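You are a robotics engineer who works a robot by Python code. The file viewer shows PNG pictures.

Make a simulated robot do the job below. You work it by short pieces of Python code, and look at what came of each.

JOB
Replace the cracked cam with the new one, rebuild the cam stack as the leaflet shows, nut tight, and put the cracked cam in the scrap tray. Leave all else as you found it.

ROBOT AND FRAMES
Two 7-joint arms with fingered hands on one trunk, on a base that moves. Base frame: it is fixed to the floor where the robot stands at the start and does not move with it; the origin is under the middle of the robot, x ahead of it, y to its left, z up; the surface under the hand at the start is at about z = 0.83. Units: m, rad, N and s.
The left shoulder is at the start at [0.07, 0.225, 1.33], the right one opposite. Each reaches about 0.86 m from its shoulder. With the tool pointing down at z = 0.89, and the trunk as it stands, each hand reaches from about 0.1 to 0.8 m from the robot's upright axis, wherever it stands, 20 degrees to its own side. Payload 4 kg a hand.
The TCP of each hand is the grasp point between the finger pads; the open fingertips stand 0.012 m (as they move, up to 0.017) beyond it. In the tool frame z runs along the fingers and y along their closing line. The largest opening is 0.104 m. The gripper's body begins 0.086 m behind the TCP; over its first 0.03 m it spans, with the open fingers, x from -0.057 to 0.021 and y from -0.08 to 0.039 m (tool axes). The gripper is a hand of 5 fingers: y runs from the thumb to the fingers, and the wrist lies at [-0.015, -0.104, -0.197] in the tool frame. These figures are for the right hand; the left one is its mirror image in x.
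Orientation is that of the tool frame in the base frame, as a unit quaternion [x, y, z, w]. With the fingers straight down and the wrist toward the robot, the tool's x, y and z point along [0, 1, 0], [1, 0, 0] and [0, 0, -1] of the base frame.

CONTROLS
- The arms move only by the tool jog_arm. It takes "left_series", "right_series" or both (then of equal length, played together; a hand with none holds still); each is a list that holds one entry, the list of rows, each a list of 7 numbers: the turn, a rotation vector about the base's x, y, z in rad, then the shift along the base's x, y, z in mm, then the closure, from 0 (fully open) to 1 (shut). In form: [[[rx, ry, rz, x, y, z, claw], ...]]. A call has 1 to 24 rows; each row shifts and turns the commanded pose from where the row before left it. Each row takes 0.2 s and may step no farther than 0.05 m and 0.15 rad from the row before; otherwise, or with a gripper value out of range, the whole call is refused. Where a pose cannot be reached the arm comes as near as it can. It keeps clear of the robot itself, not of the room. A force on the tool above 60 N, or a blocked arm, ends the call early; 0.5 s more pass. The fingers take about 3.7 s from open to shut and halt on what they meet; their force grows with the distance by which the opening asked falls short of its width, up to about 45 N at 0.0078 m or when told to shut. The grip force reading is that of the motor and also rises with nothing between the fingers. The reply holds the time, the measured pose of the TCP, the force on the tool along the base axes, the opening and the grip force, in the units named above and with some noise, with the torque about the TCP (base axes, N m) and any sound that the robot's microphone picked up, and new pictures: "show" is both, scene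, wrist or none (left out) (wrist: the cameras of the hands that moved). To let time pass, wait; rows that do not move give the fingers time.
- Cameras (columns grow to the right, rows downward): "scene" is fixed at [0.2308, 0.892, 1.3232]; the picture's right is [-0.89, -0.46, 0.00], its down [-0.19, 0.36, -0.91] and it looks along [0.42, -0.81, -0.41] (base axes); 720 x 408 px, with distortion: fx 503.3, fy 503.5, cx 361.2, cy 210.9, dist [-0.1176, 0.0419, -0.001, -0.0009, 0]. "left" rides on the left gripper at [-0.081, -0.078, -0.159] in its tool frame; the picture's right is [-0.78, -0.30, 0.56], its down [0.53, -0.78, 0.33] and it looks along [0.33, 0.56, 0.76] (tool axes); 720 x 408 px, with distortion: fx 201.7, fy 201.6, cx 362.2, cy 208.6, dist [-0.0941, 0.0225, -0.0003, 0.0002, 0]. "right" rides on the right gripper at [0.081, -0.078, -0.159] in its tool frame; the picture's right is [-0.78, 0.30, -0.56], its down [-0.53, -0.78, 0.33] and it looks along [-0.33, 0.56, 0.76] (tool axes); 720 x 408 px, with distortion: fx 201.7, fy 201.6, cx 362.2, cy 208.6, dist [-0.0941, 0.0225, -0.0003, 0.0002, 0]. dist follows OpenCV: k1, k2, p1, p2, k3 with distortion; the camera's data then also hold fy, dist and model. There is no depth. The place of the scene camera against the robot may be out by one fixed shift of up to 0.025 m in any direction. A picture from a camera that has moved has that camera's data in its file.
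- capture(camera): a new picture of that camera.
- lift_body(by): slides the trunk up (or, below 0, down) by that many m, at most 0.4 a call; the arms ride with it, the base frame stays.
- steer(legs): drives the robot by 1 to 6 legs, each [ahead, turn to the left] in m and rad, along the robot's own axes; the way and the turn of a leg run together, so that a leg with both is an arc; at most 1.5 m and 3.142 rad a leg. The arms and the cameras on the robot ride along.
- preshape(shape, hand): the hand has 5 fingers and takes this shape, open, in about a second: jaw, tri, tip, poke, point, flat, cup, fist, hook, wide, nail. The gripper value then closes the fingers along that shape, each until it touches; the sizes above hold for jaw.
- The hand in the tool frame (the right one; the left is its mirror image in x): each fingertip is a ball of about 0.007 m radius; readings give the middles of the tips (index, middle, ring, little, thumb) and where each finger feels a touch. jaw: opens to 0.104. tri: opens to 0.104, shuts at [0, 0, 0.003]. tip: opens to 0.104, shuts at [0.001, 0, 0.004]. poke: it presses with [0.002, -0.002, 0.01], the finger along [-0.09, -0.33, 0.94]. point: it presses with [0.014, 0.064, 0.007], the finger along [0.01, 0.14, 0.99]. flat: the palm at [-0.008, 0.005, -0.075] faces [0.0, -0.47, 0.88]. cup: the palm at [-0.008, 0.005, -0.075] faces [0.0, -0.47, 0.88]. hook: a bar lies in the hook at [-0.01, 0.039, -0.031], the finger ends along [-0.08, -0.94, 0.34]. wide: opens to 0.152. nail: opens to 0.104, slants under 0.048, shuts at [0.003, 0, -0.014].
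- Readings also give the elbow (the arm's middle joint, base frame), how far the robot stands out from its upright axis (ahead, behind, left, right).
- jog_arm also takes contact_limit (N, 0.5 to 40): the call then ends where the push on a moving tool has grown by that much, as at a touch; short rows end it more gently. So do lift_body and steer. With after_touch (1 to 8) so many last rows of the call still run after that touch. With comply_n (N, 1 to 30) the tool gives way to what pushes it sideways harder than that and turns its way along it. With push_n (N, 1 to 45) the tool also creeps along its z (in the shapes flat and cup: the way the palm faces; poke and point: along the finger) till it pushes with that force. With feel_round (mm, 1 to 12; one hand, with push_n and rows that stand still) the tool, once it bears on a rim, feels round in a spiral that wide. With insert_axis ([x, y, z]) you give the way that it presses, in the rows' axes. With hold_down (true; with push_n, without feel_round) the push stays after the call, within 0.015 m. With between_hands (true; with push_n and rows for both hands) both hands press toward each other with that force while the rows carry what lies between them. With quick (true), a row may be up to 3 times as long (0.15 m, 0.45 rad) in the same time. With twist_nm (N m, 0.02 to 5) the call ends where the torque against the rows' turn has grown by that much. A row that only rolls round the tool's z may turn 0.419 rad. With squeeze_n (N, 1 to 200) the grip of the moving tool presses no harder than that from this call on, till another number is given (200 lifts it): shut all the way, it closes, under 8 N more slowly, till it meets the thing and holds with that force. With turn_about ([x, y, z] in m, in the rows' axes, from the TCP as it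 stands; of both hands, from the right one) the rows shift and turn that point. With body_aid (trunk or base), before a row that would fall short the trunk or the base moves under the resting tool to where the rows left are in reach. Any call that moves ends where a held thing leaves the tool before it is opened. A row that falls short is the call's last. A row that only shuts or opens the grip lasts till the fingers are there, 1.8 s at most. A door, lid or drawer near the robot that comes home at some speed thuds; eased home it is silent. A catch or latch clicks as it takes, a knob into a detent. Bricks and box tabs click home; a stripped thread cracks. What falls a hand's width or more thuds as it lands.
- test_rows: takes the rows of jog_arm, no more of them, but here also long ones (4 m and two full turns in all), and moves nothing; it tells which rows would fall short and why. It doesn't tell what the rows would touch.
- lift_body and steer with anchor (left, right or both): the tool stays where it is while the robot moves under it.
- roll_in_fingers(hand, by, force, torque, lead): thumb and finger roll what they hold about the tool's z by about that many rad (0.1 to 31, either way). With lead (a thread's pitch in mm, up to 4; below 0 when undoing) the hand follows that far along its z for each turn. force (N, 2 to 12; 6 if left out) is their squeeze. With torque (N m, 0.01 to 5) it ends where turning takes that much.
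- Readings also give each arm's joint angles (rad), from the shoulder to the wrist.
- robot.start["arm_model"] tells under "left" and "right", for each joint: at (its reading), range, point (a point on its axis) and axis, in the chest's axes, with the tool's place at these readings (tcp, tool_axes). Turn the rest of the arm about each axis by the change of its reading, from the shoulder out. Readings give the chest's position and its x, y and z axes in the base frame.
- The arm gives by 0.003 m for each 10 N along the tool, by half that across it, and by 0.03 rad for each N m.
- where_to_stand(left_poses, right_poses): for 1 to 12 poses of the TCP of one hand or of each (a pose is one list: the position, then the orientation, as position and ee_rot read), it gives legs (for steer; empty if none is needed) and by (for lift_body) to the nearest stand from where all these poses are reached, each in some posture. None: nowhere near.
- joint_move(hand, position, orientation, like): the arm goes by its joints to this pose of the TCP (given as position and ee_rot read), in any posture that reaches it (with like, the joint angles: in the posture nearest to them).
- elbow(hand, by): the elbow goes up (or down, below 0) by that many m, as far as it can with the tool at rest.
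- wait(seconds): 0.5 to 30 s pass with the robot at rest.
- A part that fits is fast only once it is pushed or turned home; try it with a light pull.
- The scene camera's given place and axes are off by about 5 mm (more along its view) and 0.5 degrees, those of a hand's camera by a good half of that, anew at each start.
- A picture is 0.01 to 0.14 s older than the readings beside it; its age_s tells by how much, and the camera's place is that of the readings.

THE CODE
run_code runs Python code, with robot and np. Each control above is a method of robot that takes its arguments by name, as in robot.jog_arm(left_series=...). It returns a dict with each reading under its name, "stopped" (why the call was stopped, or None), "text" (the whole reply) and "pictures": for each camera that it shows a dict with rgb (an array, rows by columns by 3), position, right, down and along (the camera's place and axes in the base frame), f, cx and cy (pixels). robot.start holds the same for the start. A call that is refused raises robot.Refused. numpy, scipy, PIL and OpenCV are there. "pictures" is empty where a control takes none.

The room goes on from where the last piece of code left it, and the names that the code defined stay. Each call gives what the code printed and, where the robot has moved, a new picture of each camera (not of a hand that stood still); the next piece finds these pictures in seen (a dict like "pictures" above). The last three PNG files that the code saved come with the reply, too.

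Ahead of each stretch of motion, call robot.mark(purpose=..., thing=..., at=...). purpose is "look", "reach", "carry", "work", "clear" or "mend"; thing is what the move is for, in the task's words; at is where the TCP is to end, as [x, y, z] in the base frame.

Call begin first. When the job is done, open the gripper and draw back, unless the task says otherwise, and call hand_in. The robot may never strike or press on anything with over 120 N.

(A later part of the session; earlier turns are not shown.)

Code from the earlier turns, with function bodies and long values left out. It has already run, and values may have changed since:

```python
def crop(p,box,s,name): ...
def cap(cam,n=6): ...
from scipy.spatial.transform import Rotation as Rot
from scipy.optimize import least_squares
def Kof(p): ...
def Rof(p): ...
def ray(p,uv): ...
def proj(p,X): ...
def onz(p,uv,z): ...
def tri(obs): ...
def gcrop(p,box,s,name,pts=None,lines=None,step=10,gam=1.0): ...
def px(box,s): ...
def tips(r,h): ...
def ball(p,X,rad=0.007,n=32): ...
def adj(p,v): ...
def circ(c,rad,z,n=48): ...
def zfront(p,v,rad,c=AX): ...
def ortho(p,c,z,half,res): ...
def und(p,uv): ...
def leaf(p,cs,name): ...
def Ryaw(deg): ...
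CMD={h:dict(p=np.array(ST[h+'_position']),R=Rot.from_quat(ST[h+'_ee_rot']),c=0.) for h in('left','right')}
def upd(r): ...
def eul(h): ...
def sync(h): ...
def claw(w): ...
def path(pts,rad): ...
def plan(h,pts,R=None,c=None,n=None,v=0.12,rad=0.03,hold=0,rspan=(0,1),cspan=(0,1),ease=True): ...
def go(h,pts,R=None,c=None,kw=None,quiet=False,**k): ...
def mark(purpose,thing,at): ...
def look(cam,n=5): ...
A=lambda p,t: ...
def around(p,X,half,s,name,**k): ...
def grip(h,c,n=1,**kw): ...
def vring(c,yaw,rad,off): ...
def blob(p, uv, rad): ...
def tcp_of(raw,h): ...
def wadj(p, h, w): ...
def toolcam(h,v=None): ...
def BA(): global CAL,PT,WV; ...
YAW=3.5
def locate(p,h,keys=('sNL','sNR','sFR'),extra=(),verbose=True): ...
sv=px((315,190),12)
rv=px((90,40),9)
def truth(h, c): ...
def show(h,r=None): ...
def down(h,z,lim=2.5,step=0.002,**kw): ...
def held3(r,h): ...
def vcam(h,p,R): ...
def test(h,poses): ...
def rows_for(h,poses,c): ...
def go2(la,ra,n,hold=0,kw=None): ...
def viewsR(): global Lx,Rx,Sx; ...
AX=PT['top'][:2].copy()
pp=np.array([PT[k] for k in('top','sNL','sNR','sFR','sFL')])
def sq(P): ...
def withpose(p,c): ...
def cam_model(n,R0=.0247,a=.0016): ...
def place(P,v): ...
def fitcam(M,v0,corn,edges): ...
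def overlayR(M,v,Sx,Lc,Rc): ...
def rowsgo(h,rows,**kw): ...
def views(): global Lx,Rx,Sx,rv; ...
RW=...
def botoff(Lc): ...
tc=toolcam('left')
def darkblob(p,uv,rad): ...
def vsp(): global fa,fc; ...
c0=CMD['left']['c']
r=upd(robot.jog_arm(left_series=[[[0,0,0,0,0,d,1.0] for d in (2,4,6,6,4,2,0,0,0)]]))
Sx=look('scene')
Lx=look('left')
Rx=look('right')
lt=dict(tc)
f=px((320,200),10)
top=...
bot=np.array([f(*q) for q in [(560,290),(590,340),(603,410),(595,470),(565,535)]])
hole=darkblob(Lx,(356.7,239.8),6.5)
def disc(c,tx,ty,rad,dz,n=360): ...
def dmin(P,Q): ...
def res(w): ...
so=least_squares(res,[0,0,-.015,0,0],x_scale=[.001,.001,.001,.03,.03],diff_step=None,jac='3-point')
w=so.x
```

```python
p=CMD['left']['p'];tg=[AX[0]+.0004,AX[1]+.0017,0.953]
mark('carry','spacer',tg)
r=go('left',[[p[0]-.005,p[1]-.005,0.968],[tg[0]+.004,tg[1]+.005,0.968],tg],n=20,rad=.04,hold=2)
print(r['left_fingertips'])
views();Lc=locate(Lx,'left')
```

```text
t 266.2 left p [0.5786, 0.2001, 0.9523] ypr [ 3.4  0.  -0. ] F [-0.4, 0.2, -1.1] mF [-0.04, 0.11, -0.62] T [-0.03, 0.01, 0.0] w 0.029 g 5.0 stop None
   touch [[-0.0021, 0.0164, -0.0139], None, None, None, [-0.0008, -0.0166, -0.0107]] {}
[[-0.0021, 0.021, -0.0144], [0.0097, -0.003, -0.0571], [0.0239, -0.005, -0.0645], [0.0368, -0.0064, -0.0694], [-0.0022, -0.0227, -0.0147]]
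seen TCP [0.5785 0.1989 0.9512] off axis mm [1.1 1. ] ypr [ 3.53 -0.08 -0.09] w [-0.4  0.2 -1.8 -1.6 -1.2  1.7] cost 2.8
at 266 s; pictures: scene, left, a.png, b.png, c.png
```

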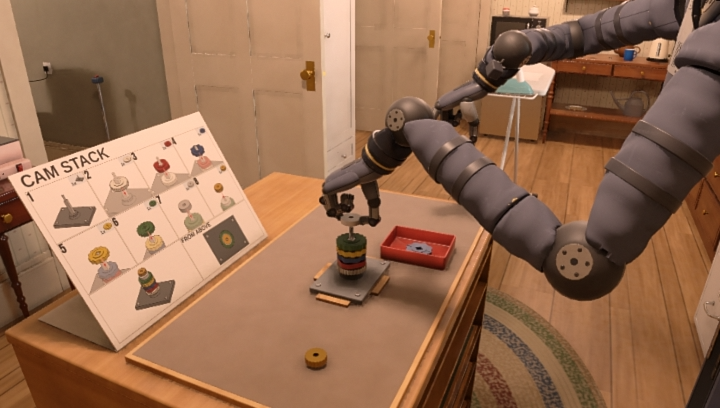

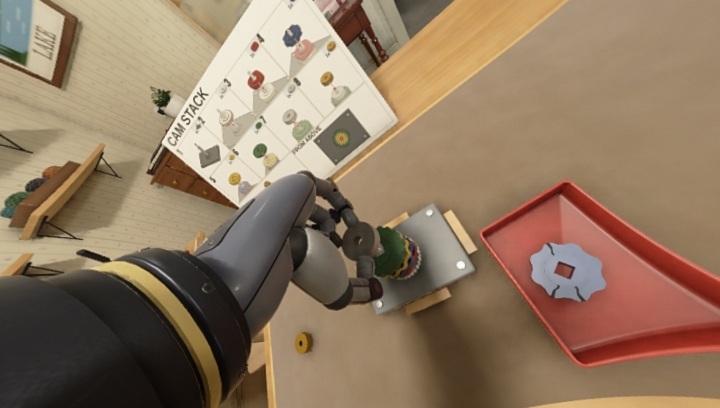

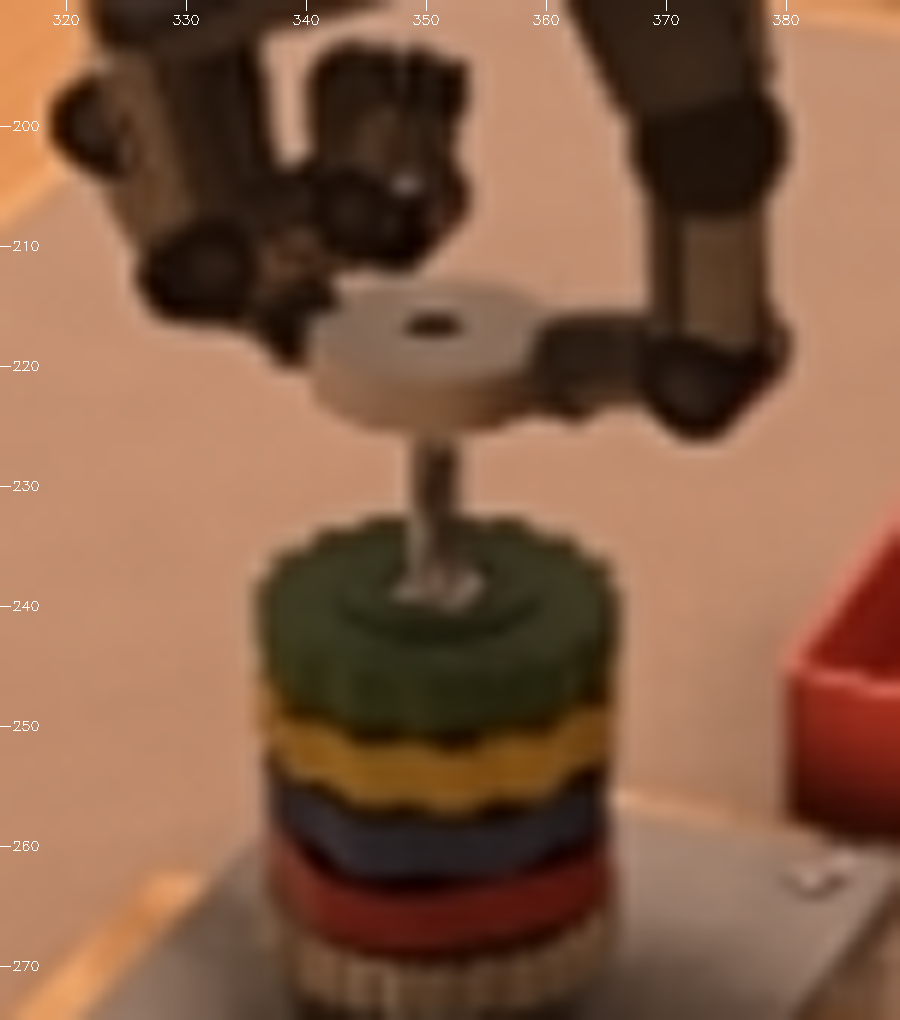

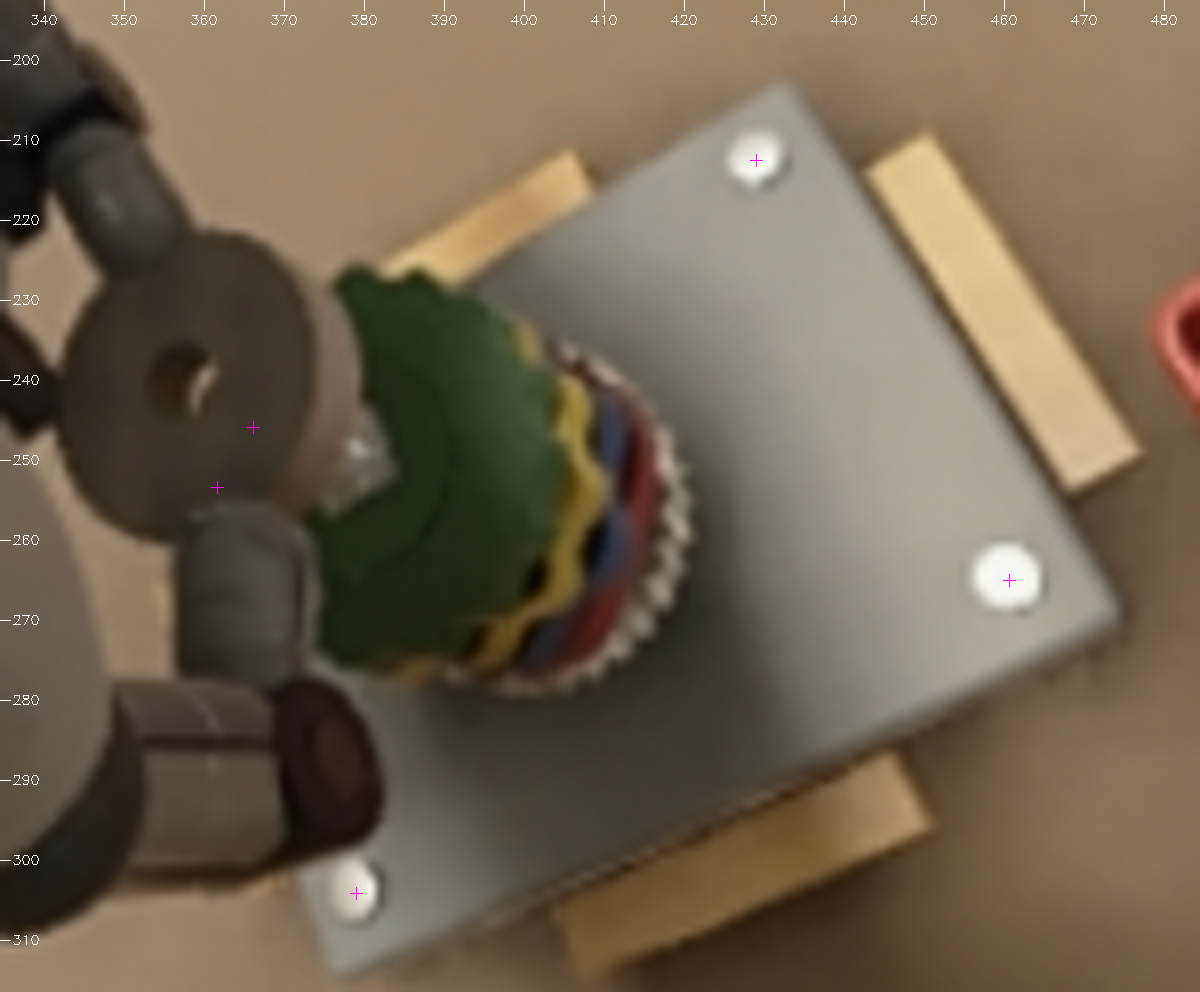

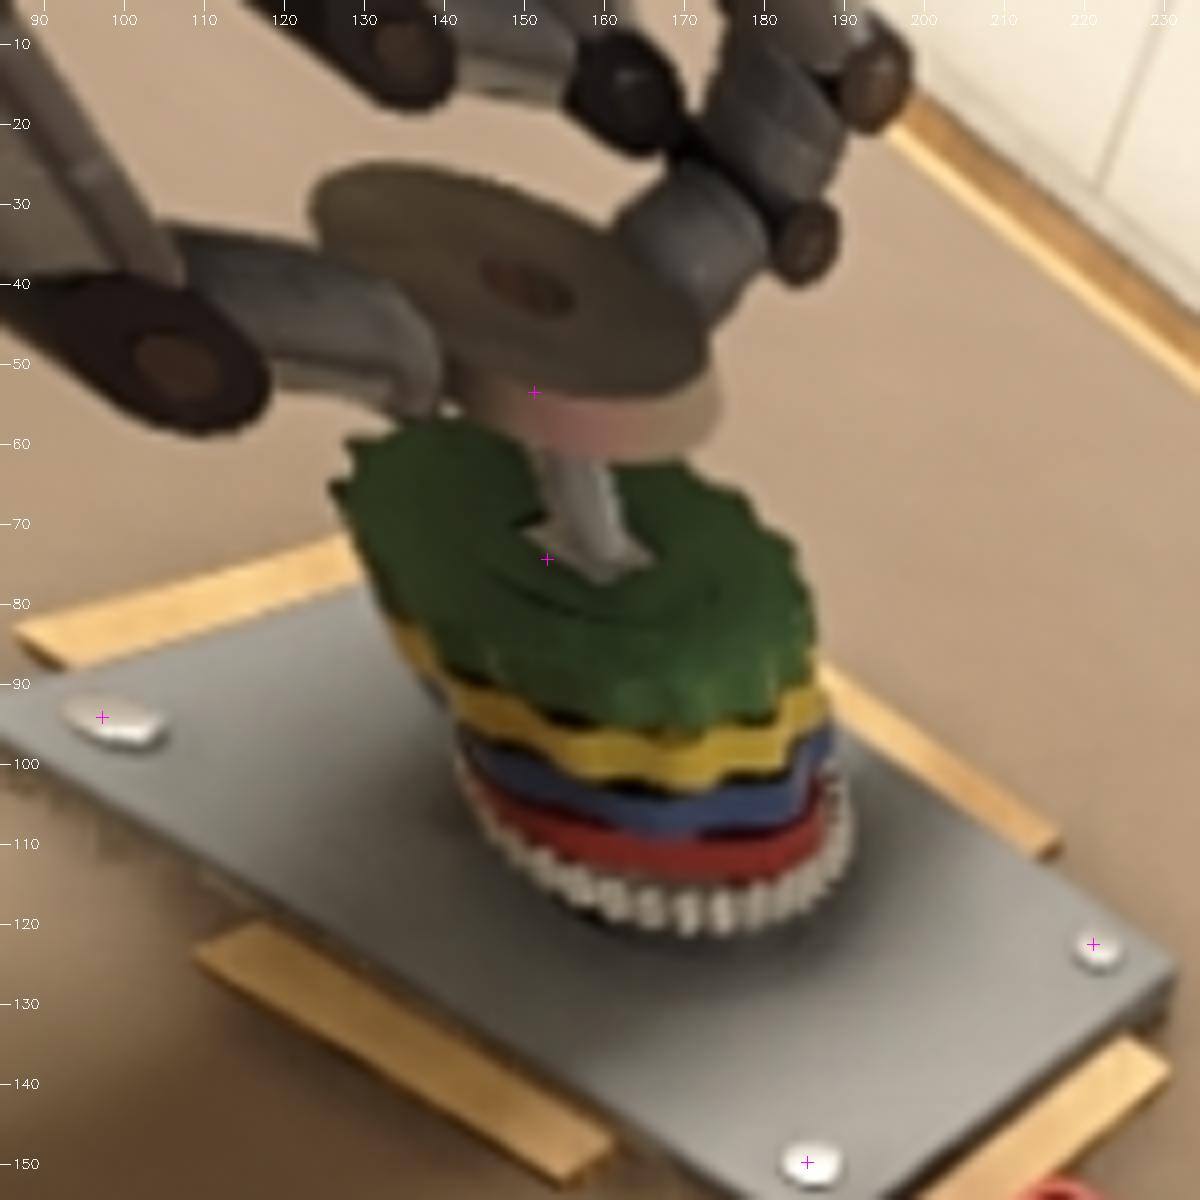

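```python
Rc=withpose(Rx,RW)
uL=(356.9,240.3);uS=darkblob(Sx,sv(433,326),3.5);uR=rv(526,286)
print(uS,uR)
for obs in ([(Sx,uS),(Rc,uR)],[(Lc,uL),(Rc,uR)],[(Lc,uL),(Sx,uS)],[(Lc,uL),(Sx,uS),(Rc,uR)]):
    X,e=tri(obs);print(np.round((X[:2]-AX)*1e3,2),round(X[2],4),e, np.round(Lc['Rt'].T@(X-Lc['tcp'])*1e3,1))
axl=np.array([[*AX,z] for z in np.linspace(.9277,.975,10)])
gcrop(Sx,(325,200,380,250),18,'a.png',lines=[axl,circ(AX,.003,.9514),circ(AX,.003,.9277)],gam=.7)
around(Rc,[*AX,.95],40,12,'c.png',lines=[axl,circ(AX,.003,.9514),circ(AX,.003,.9277)],gam=.7,pts=pp);
```

```text
[350.67112798 216.57991675] [150.3125  40.3125]
[ 0.97 -1.96] 0.9688 [array([0.08, 0.08]), array([ 0.09, -0.16])] [ -3.   -0.3 -17.6]
[-0.72 -3.61] 0.9703 [array([ 0.  , -0.36]), array([-0.38, -0.  ])] [ -4.6  -2.1 -19.1]
[ 0.62 -2.17] 0.9685 [array([-0.48, -0.59]), array([0.32, 0.22])] [ -3.2  -0.7 -17.3]
[ 0.65 -2.12] 0.9686 [array([-0.6 , -0.62]), array([0.29, 0.18]), array([0.01, 0.19])] [ -3.2  -0.6 -17.4]
at 266 s; pictures: a.png, c.png
```

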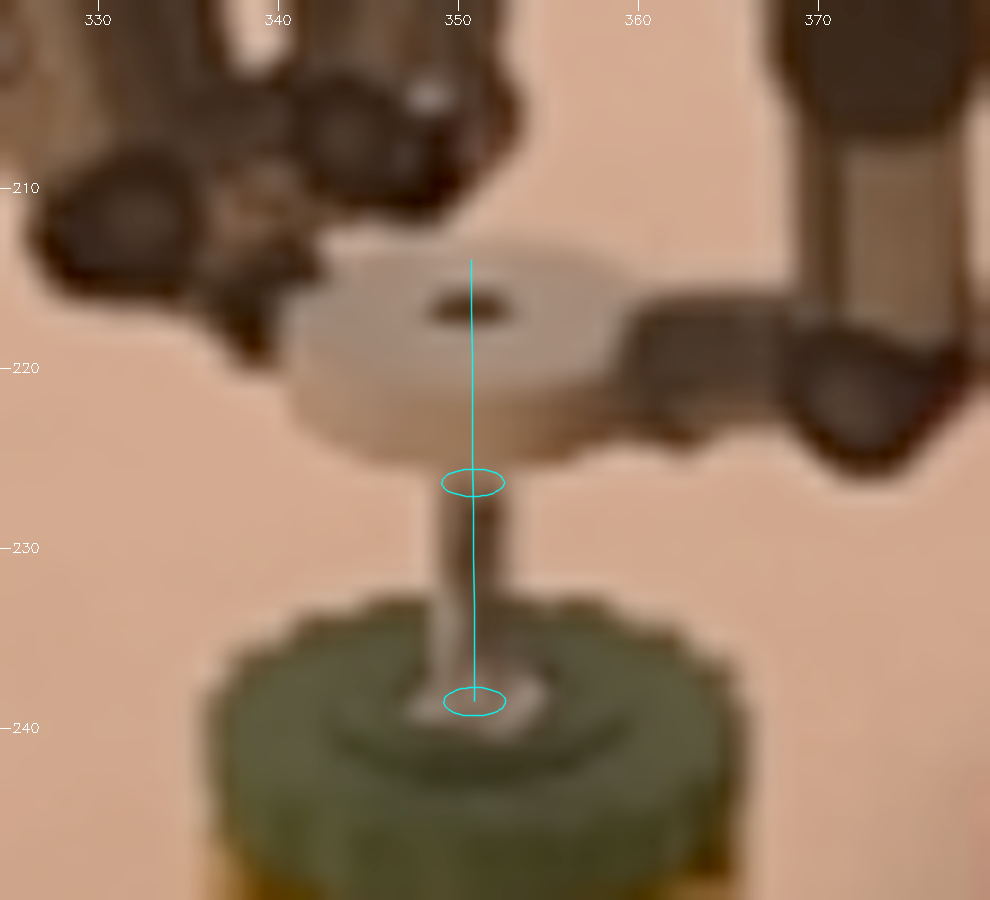

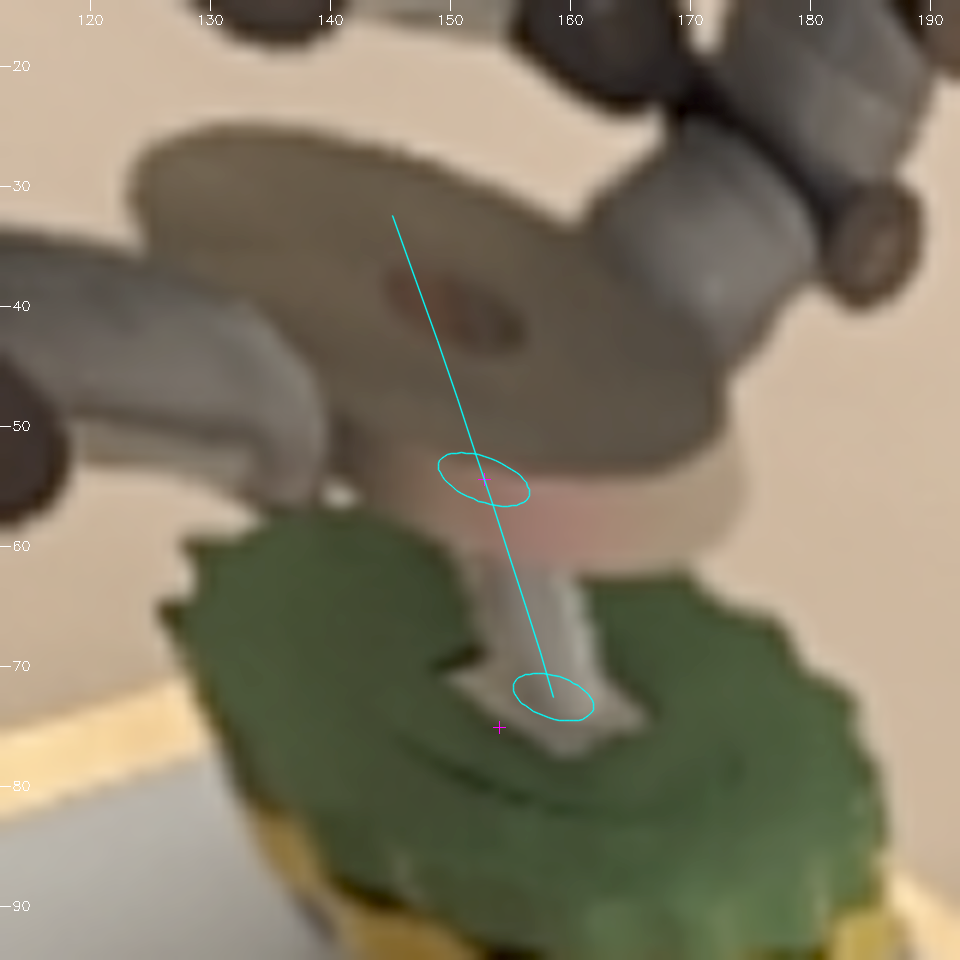

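```python
mark('carry','spacer',[0.5780,0.2020,0.919])
r=rowsgo('left',[[-.3,1.0,-1],[-.3,1.0,-2],[0,0,-2],[0,0,-2]]+[[0,0,-1.5]]*4+[[0,0,-2.5]]*7+[[0,0,-1]]*5,contact_limit=2)
views()
```

```text
t 268.9 left p [0.5778, 0.2013, 0.9373] ypr [ 3.4  0.  -0. ] F [0.0, -0.2, 0.6] mF None T [-0.02, -0.03, -0.01] w 0.029 g 5.4 stop stopped in row 11 (left hand): the force on the tool changed by as much as was asked; the commanded pose now lies on the row's line, as far along as the tool got
   touch [[-0.0025, 0.0159, -0.0136], None, None, None, [-0.0001, -0.0176, -0.0118]] {}
at 269 s; pictures: scene, left, a.png, b.png, c.png
```

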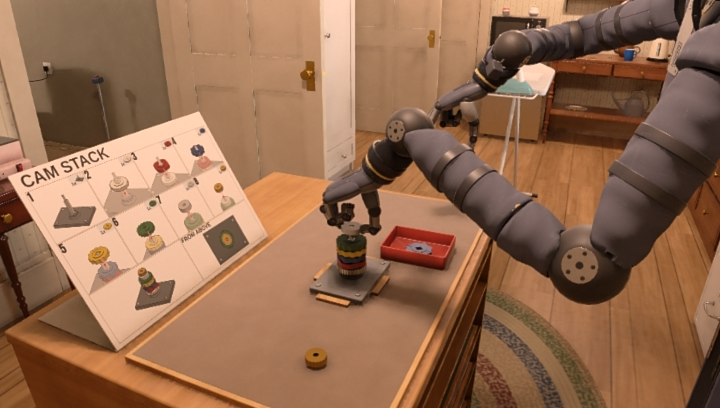

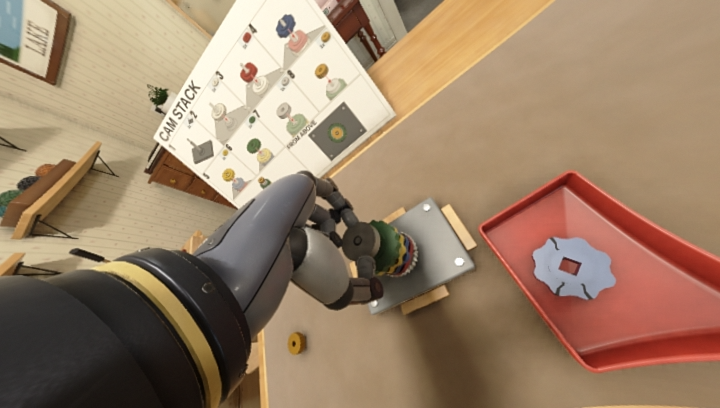

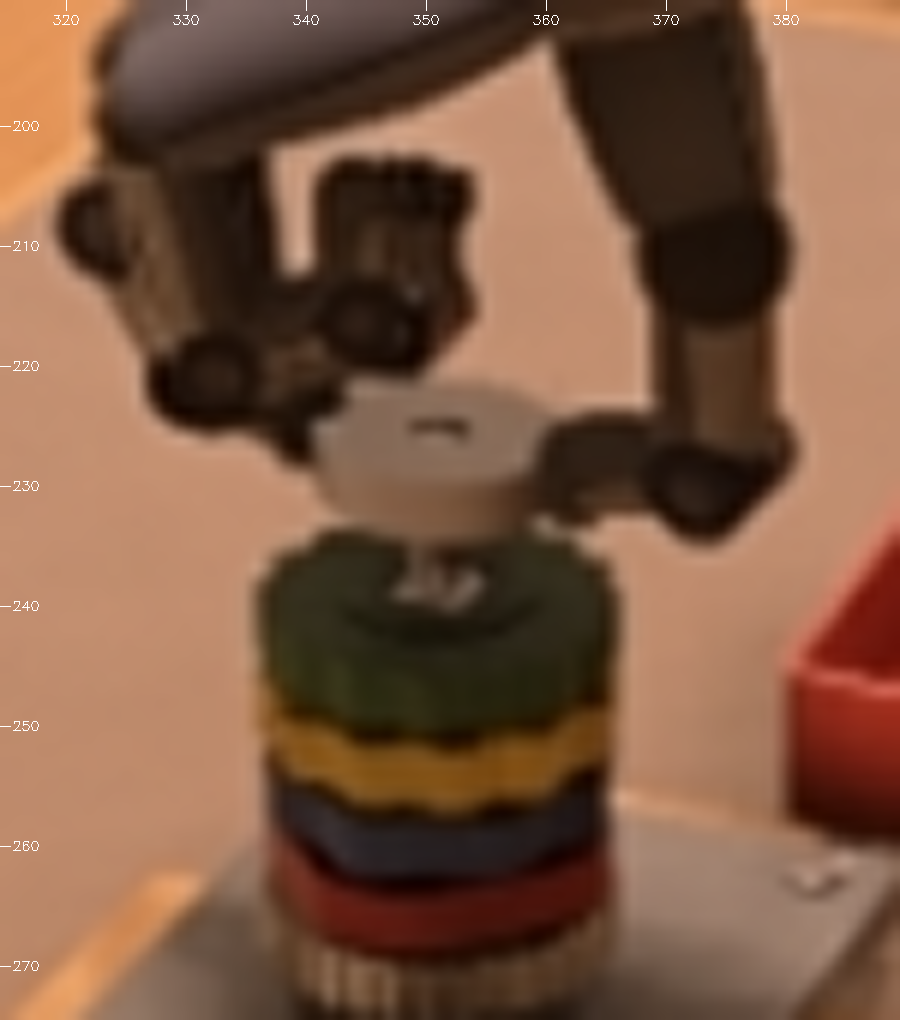

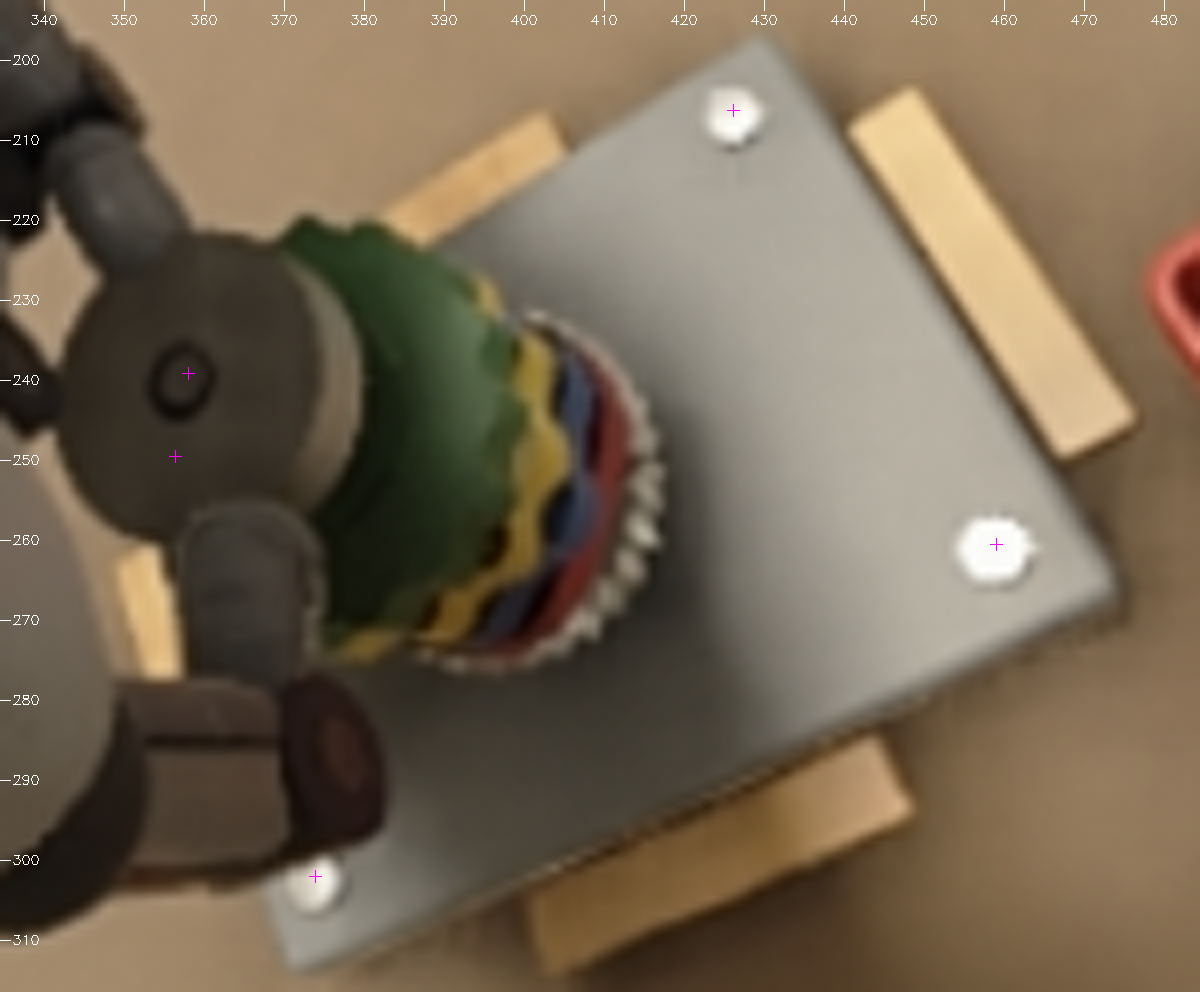

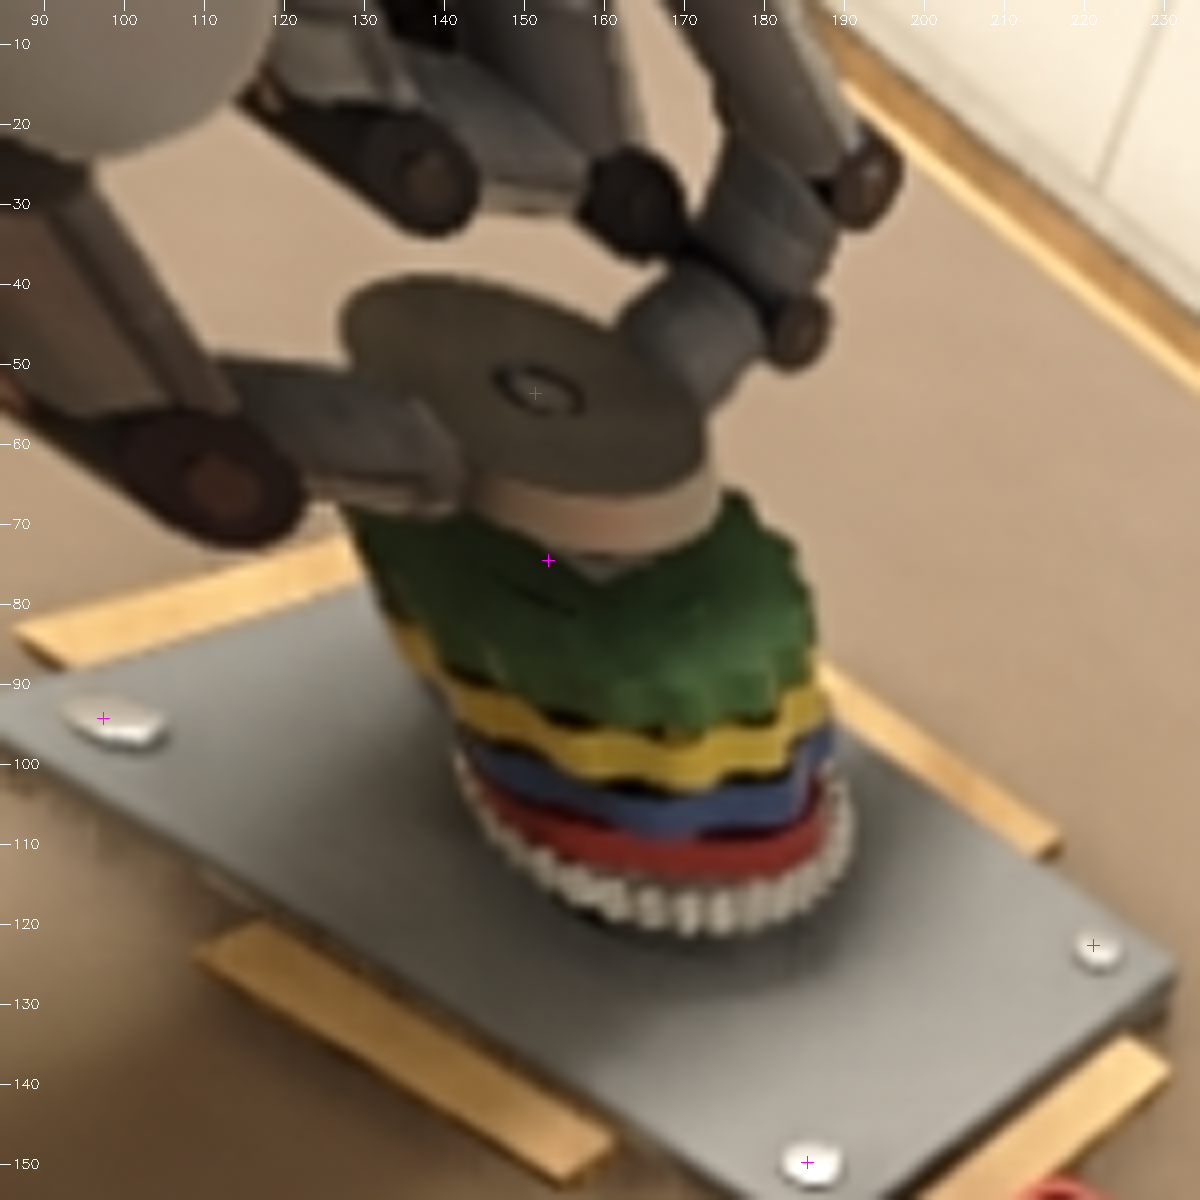

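```python
Lx=look('left',12);Rx=look('right',12);Sx=look('scene',12)
Lc=locate(Lx,'left');Rc=withpose(Rx,RW)
def stretch(p,box,s,name,lo=None,hi=None,**k):
    q=dict(p);a=p['rgb'].astype(float);x0,y0,x1,y1=box;sub=a[y0:y1,x0:x1]
    lo=sub.min() if lo is None else lo;hi=sub.max() if hi is None else hi
    q['rgb']=np.clip((a-lo)/(hi-lo)*255,0,255).astype(np.uint8);return gcrop(q,box,s,name,step=2,**k)
stretch(Lx,(348,231,366,249),45,'b.png');stretch(Rx,(142,45,162,61),45,'c.png');stretch(Sx,(343,220,359,230),50,'a.png');
print(CMD['left']['p'])
```

```text
seen TCP [0.5783 0.2006 0.9344] off axis mm [0.9 2.7] ypr [ 2.97 -0.2  -0.01] w [ 1.9 -0.3 -3.2  0.  -3.5 -8.2] cost 39.3
[0.57721414 0.20159894 0.9373    ]
at 269 s; pictures: b.png, c.png, a.png
```

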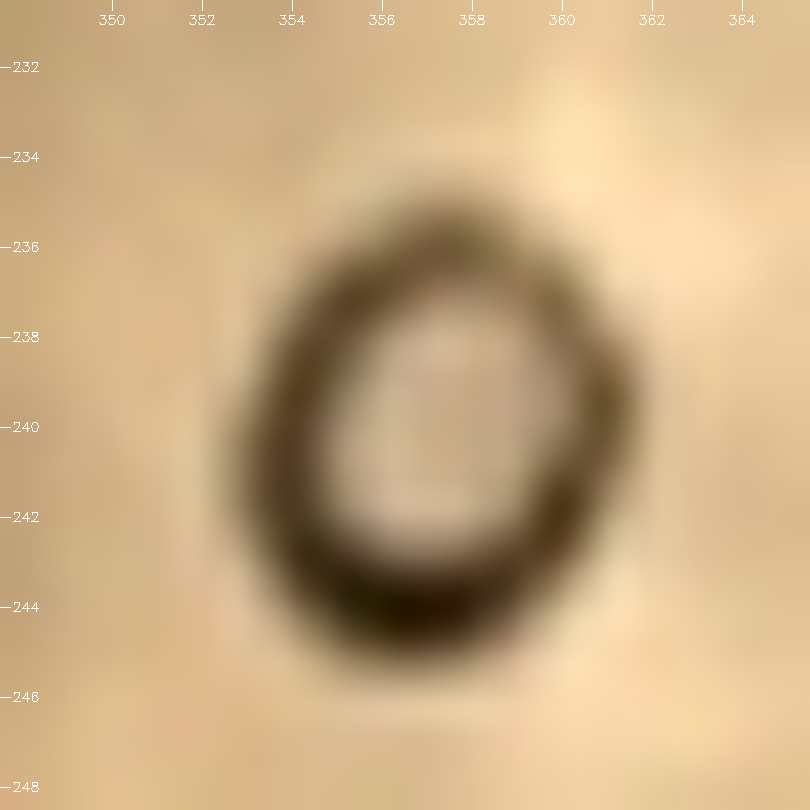

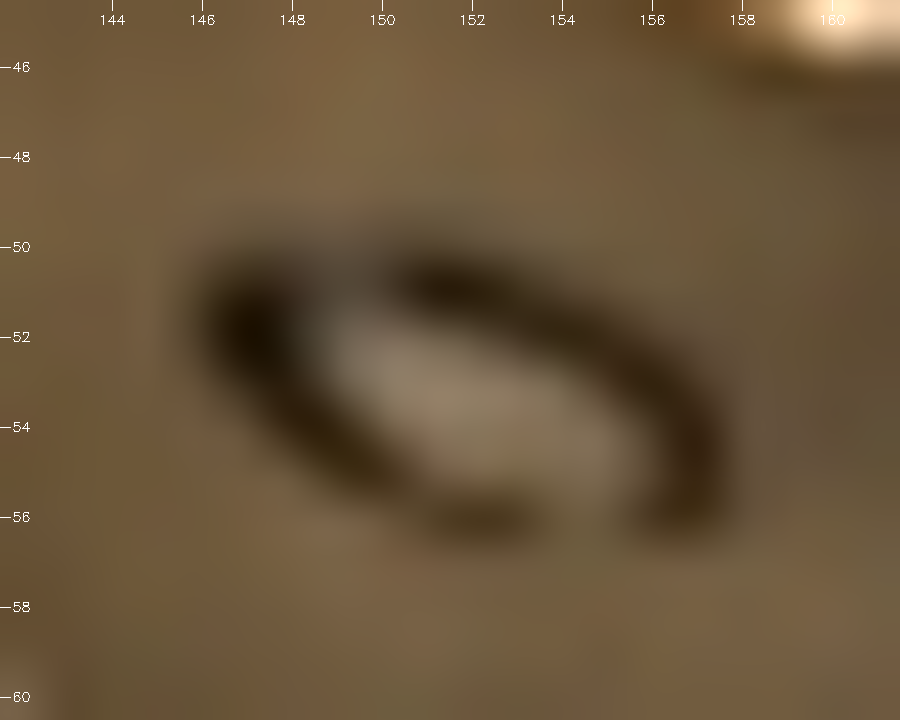

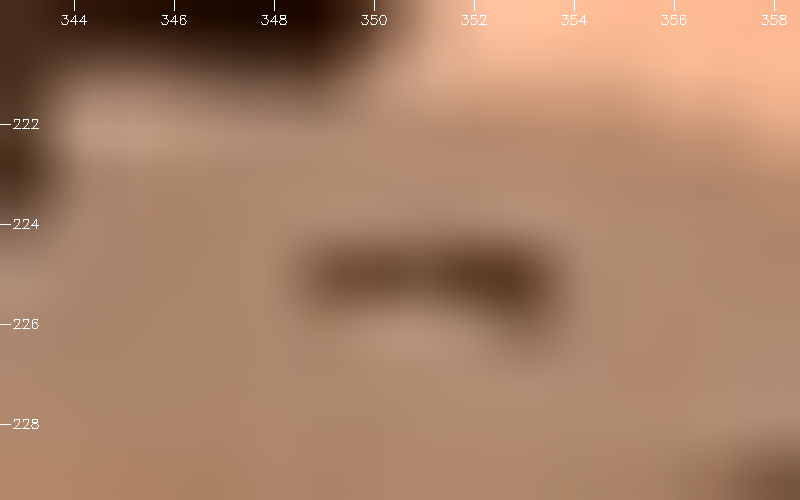

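```python
def jac(c,X):
    return np.array([(proj(c,np.array(X)+d*1e-4)[0]-proj(c,X)[0])/.1 for d in np.eye(3)]).T
X=[*AX,.952]
JL,JR,JS=jac(Lx,X),jac(Rc,X),jac(Sx,X);print(JL,JR,JS)
A=np.r_[JL,JR,JS[:1]];b=np.array([.25,-.5,.15,.3,-.45])
d,*_=np.linalg.lstsq(A,b,rcond=None);print('stud - hole mm',d,A@d-b)
```

```text
[[-0.2718668  -0.87359656 -0.64108119]
 [-0.98707842  0.48285971 -0.23583875]] [[ 0.89069626 -0.90732087 -0.27961703]
 [-0.19951136 -0.71652975 -0.84308936]] [[-0.51030847 -0.27166214 -0.00385628]
 [-0.11598805  0.22575386 -0.51968885]]
stud - hole mm [ 0.51523688  0.21926088 -0.6297561 ] [-0.17789656  0.24581393  0.28607013 -0.02896188  0.12993389]
at 269 s; pictures: none, as the robot has not moved
```

```python
r=rowsgo('left',[[.4,.2,0],[.35,.2,0],[0,0,-.5],[0,0,-1],[0,0,-1],[0,0,-1.5]]+[[0,0,-2]]*5+[[0,0,-1]]*6,contact_limit=2)
views()
```

```text
t 272.6 left p [0.5781, 0.2014, 0.921] ypr [ 3.4  0.  -0. ] F [0.8, 0.0, 0.0] mF None T [-0.02, 0.0, 0.0] w 0.0291 g 4.5 stop stopped in row 16 (left hand): the force on the tool changed by as much as was asked; the commanded pose now lies on the row's line, as far along as the tool got
   touch [[-0.0033, 0.0165, -0.0139], None, None, None, [-0.0015, -0.0175, -0.0121]] {}
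at 273 s; pictures: scene, left, a.png, b.png, c.png
```

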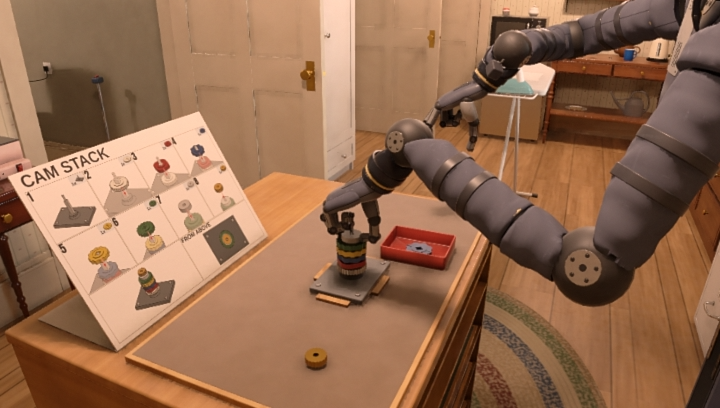

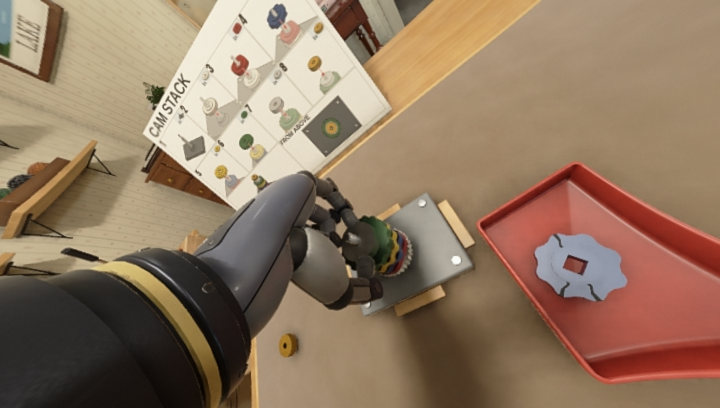

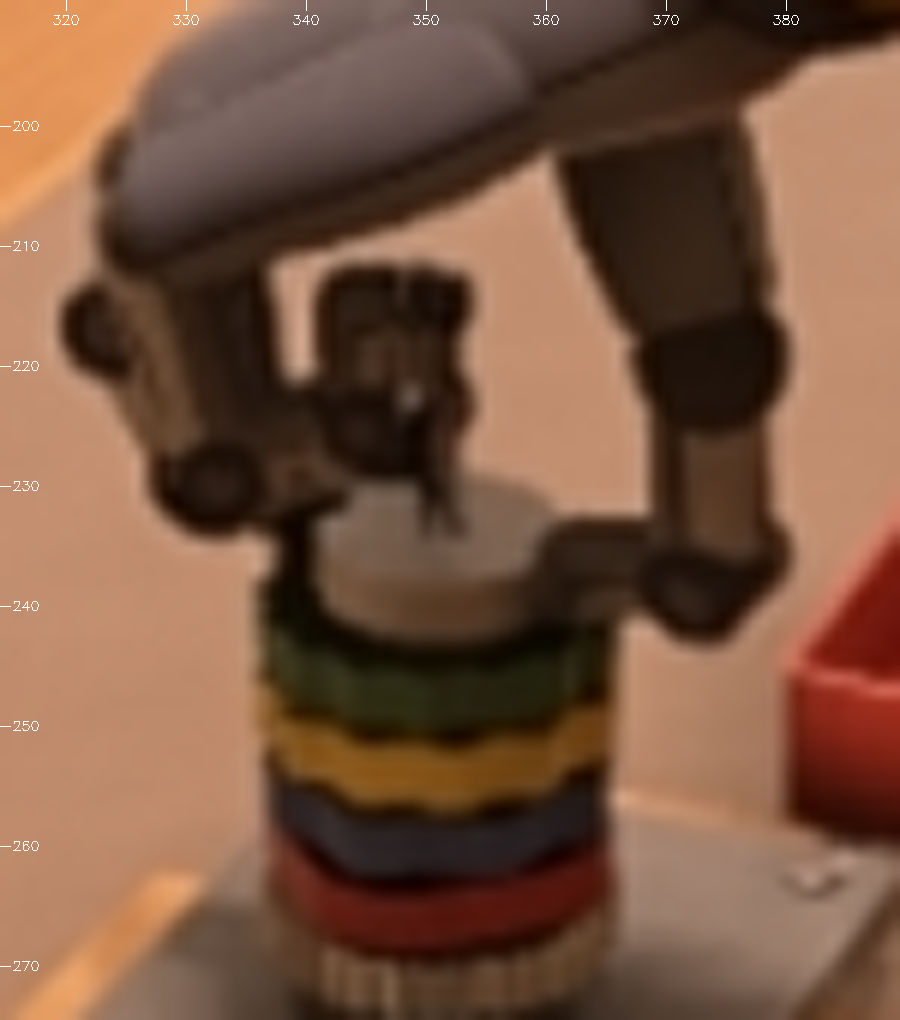

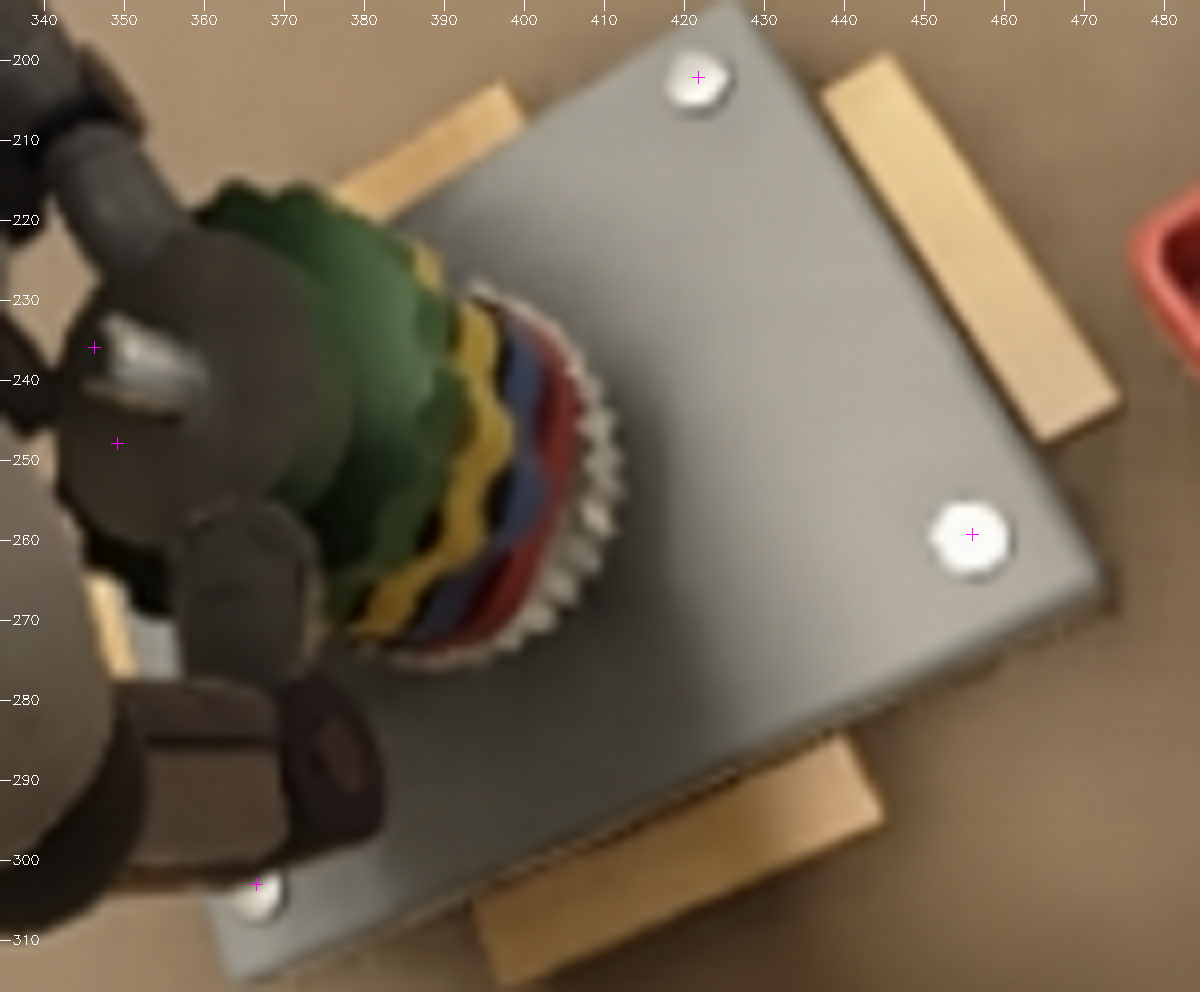

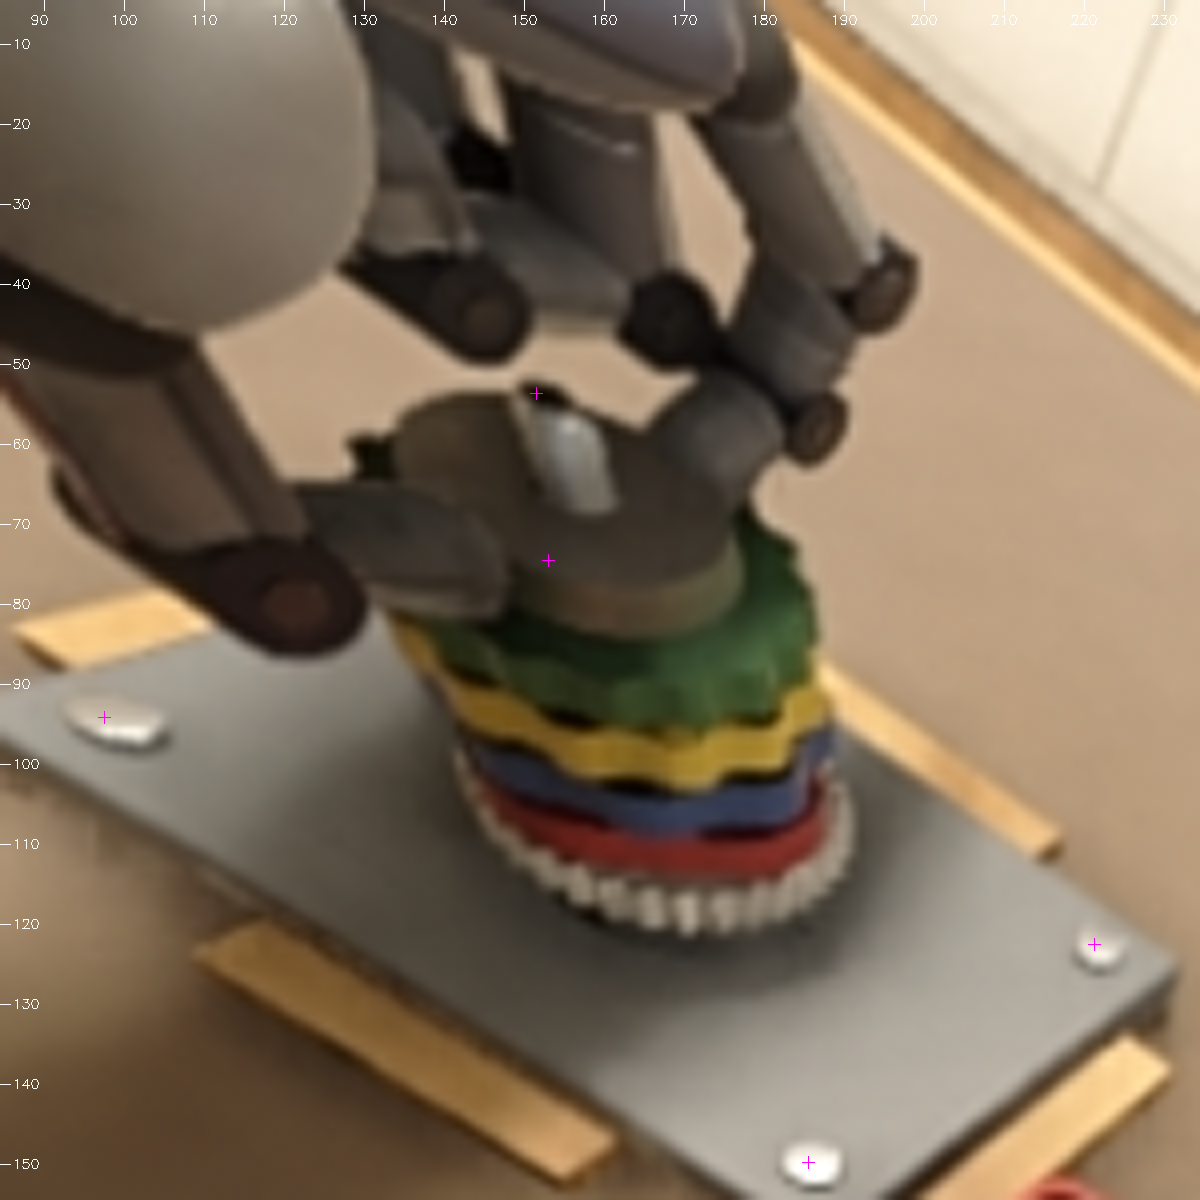

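```python
p=CMD['left']['p'].copy()
mark('clear','spacer',[p[0],p[1],0.965])
grip('left',claw(.039))
r=go('left',[[p[0],p[1],0.965]],n=5,c=claw(.046))
views()
```

```text
t 273.9 left p [0.5781, 0.2014, 0.9209] ypr [ 3.4  0.  -0. ] F [0.0, 0.5, 1.0] mF [-0.11, 0.02, 0.28] T [0.0, -0.04, 0.02] w 0.0399 g 0.1 stop None
   touch None {}
t 275.2 left p [0.5771, 0.2015, 0.9659] ypr [ 3.49  0.   -0.  ] F [-0.6, 0.2, 0.1] mF None T [-0.03, -0.02, -0.01] w 0.045 g 0.1 stop None
   touch None {}
at 275 s; pictures: scene, left, a.png, b.png, c.png
```

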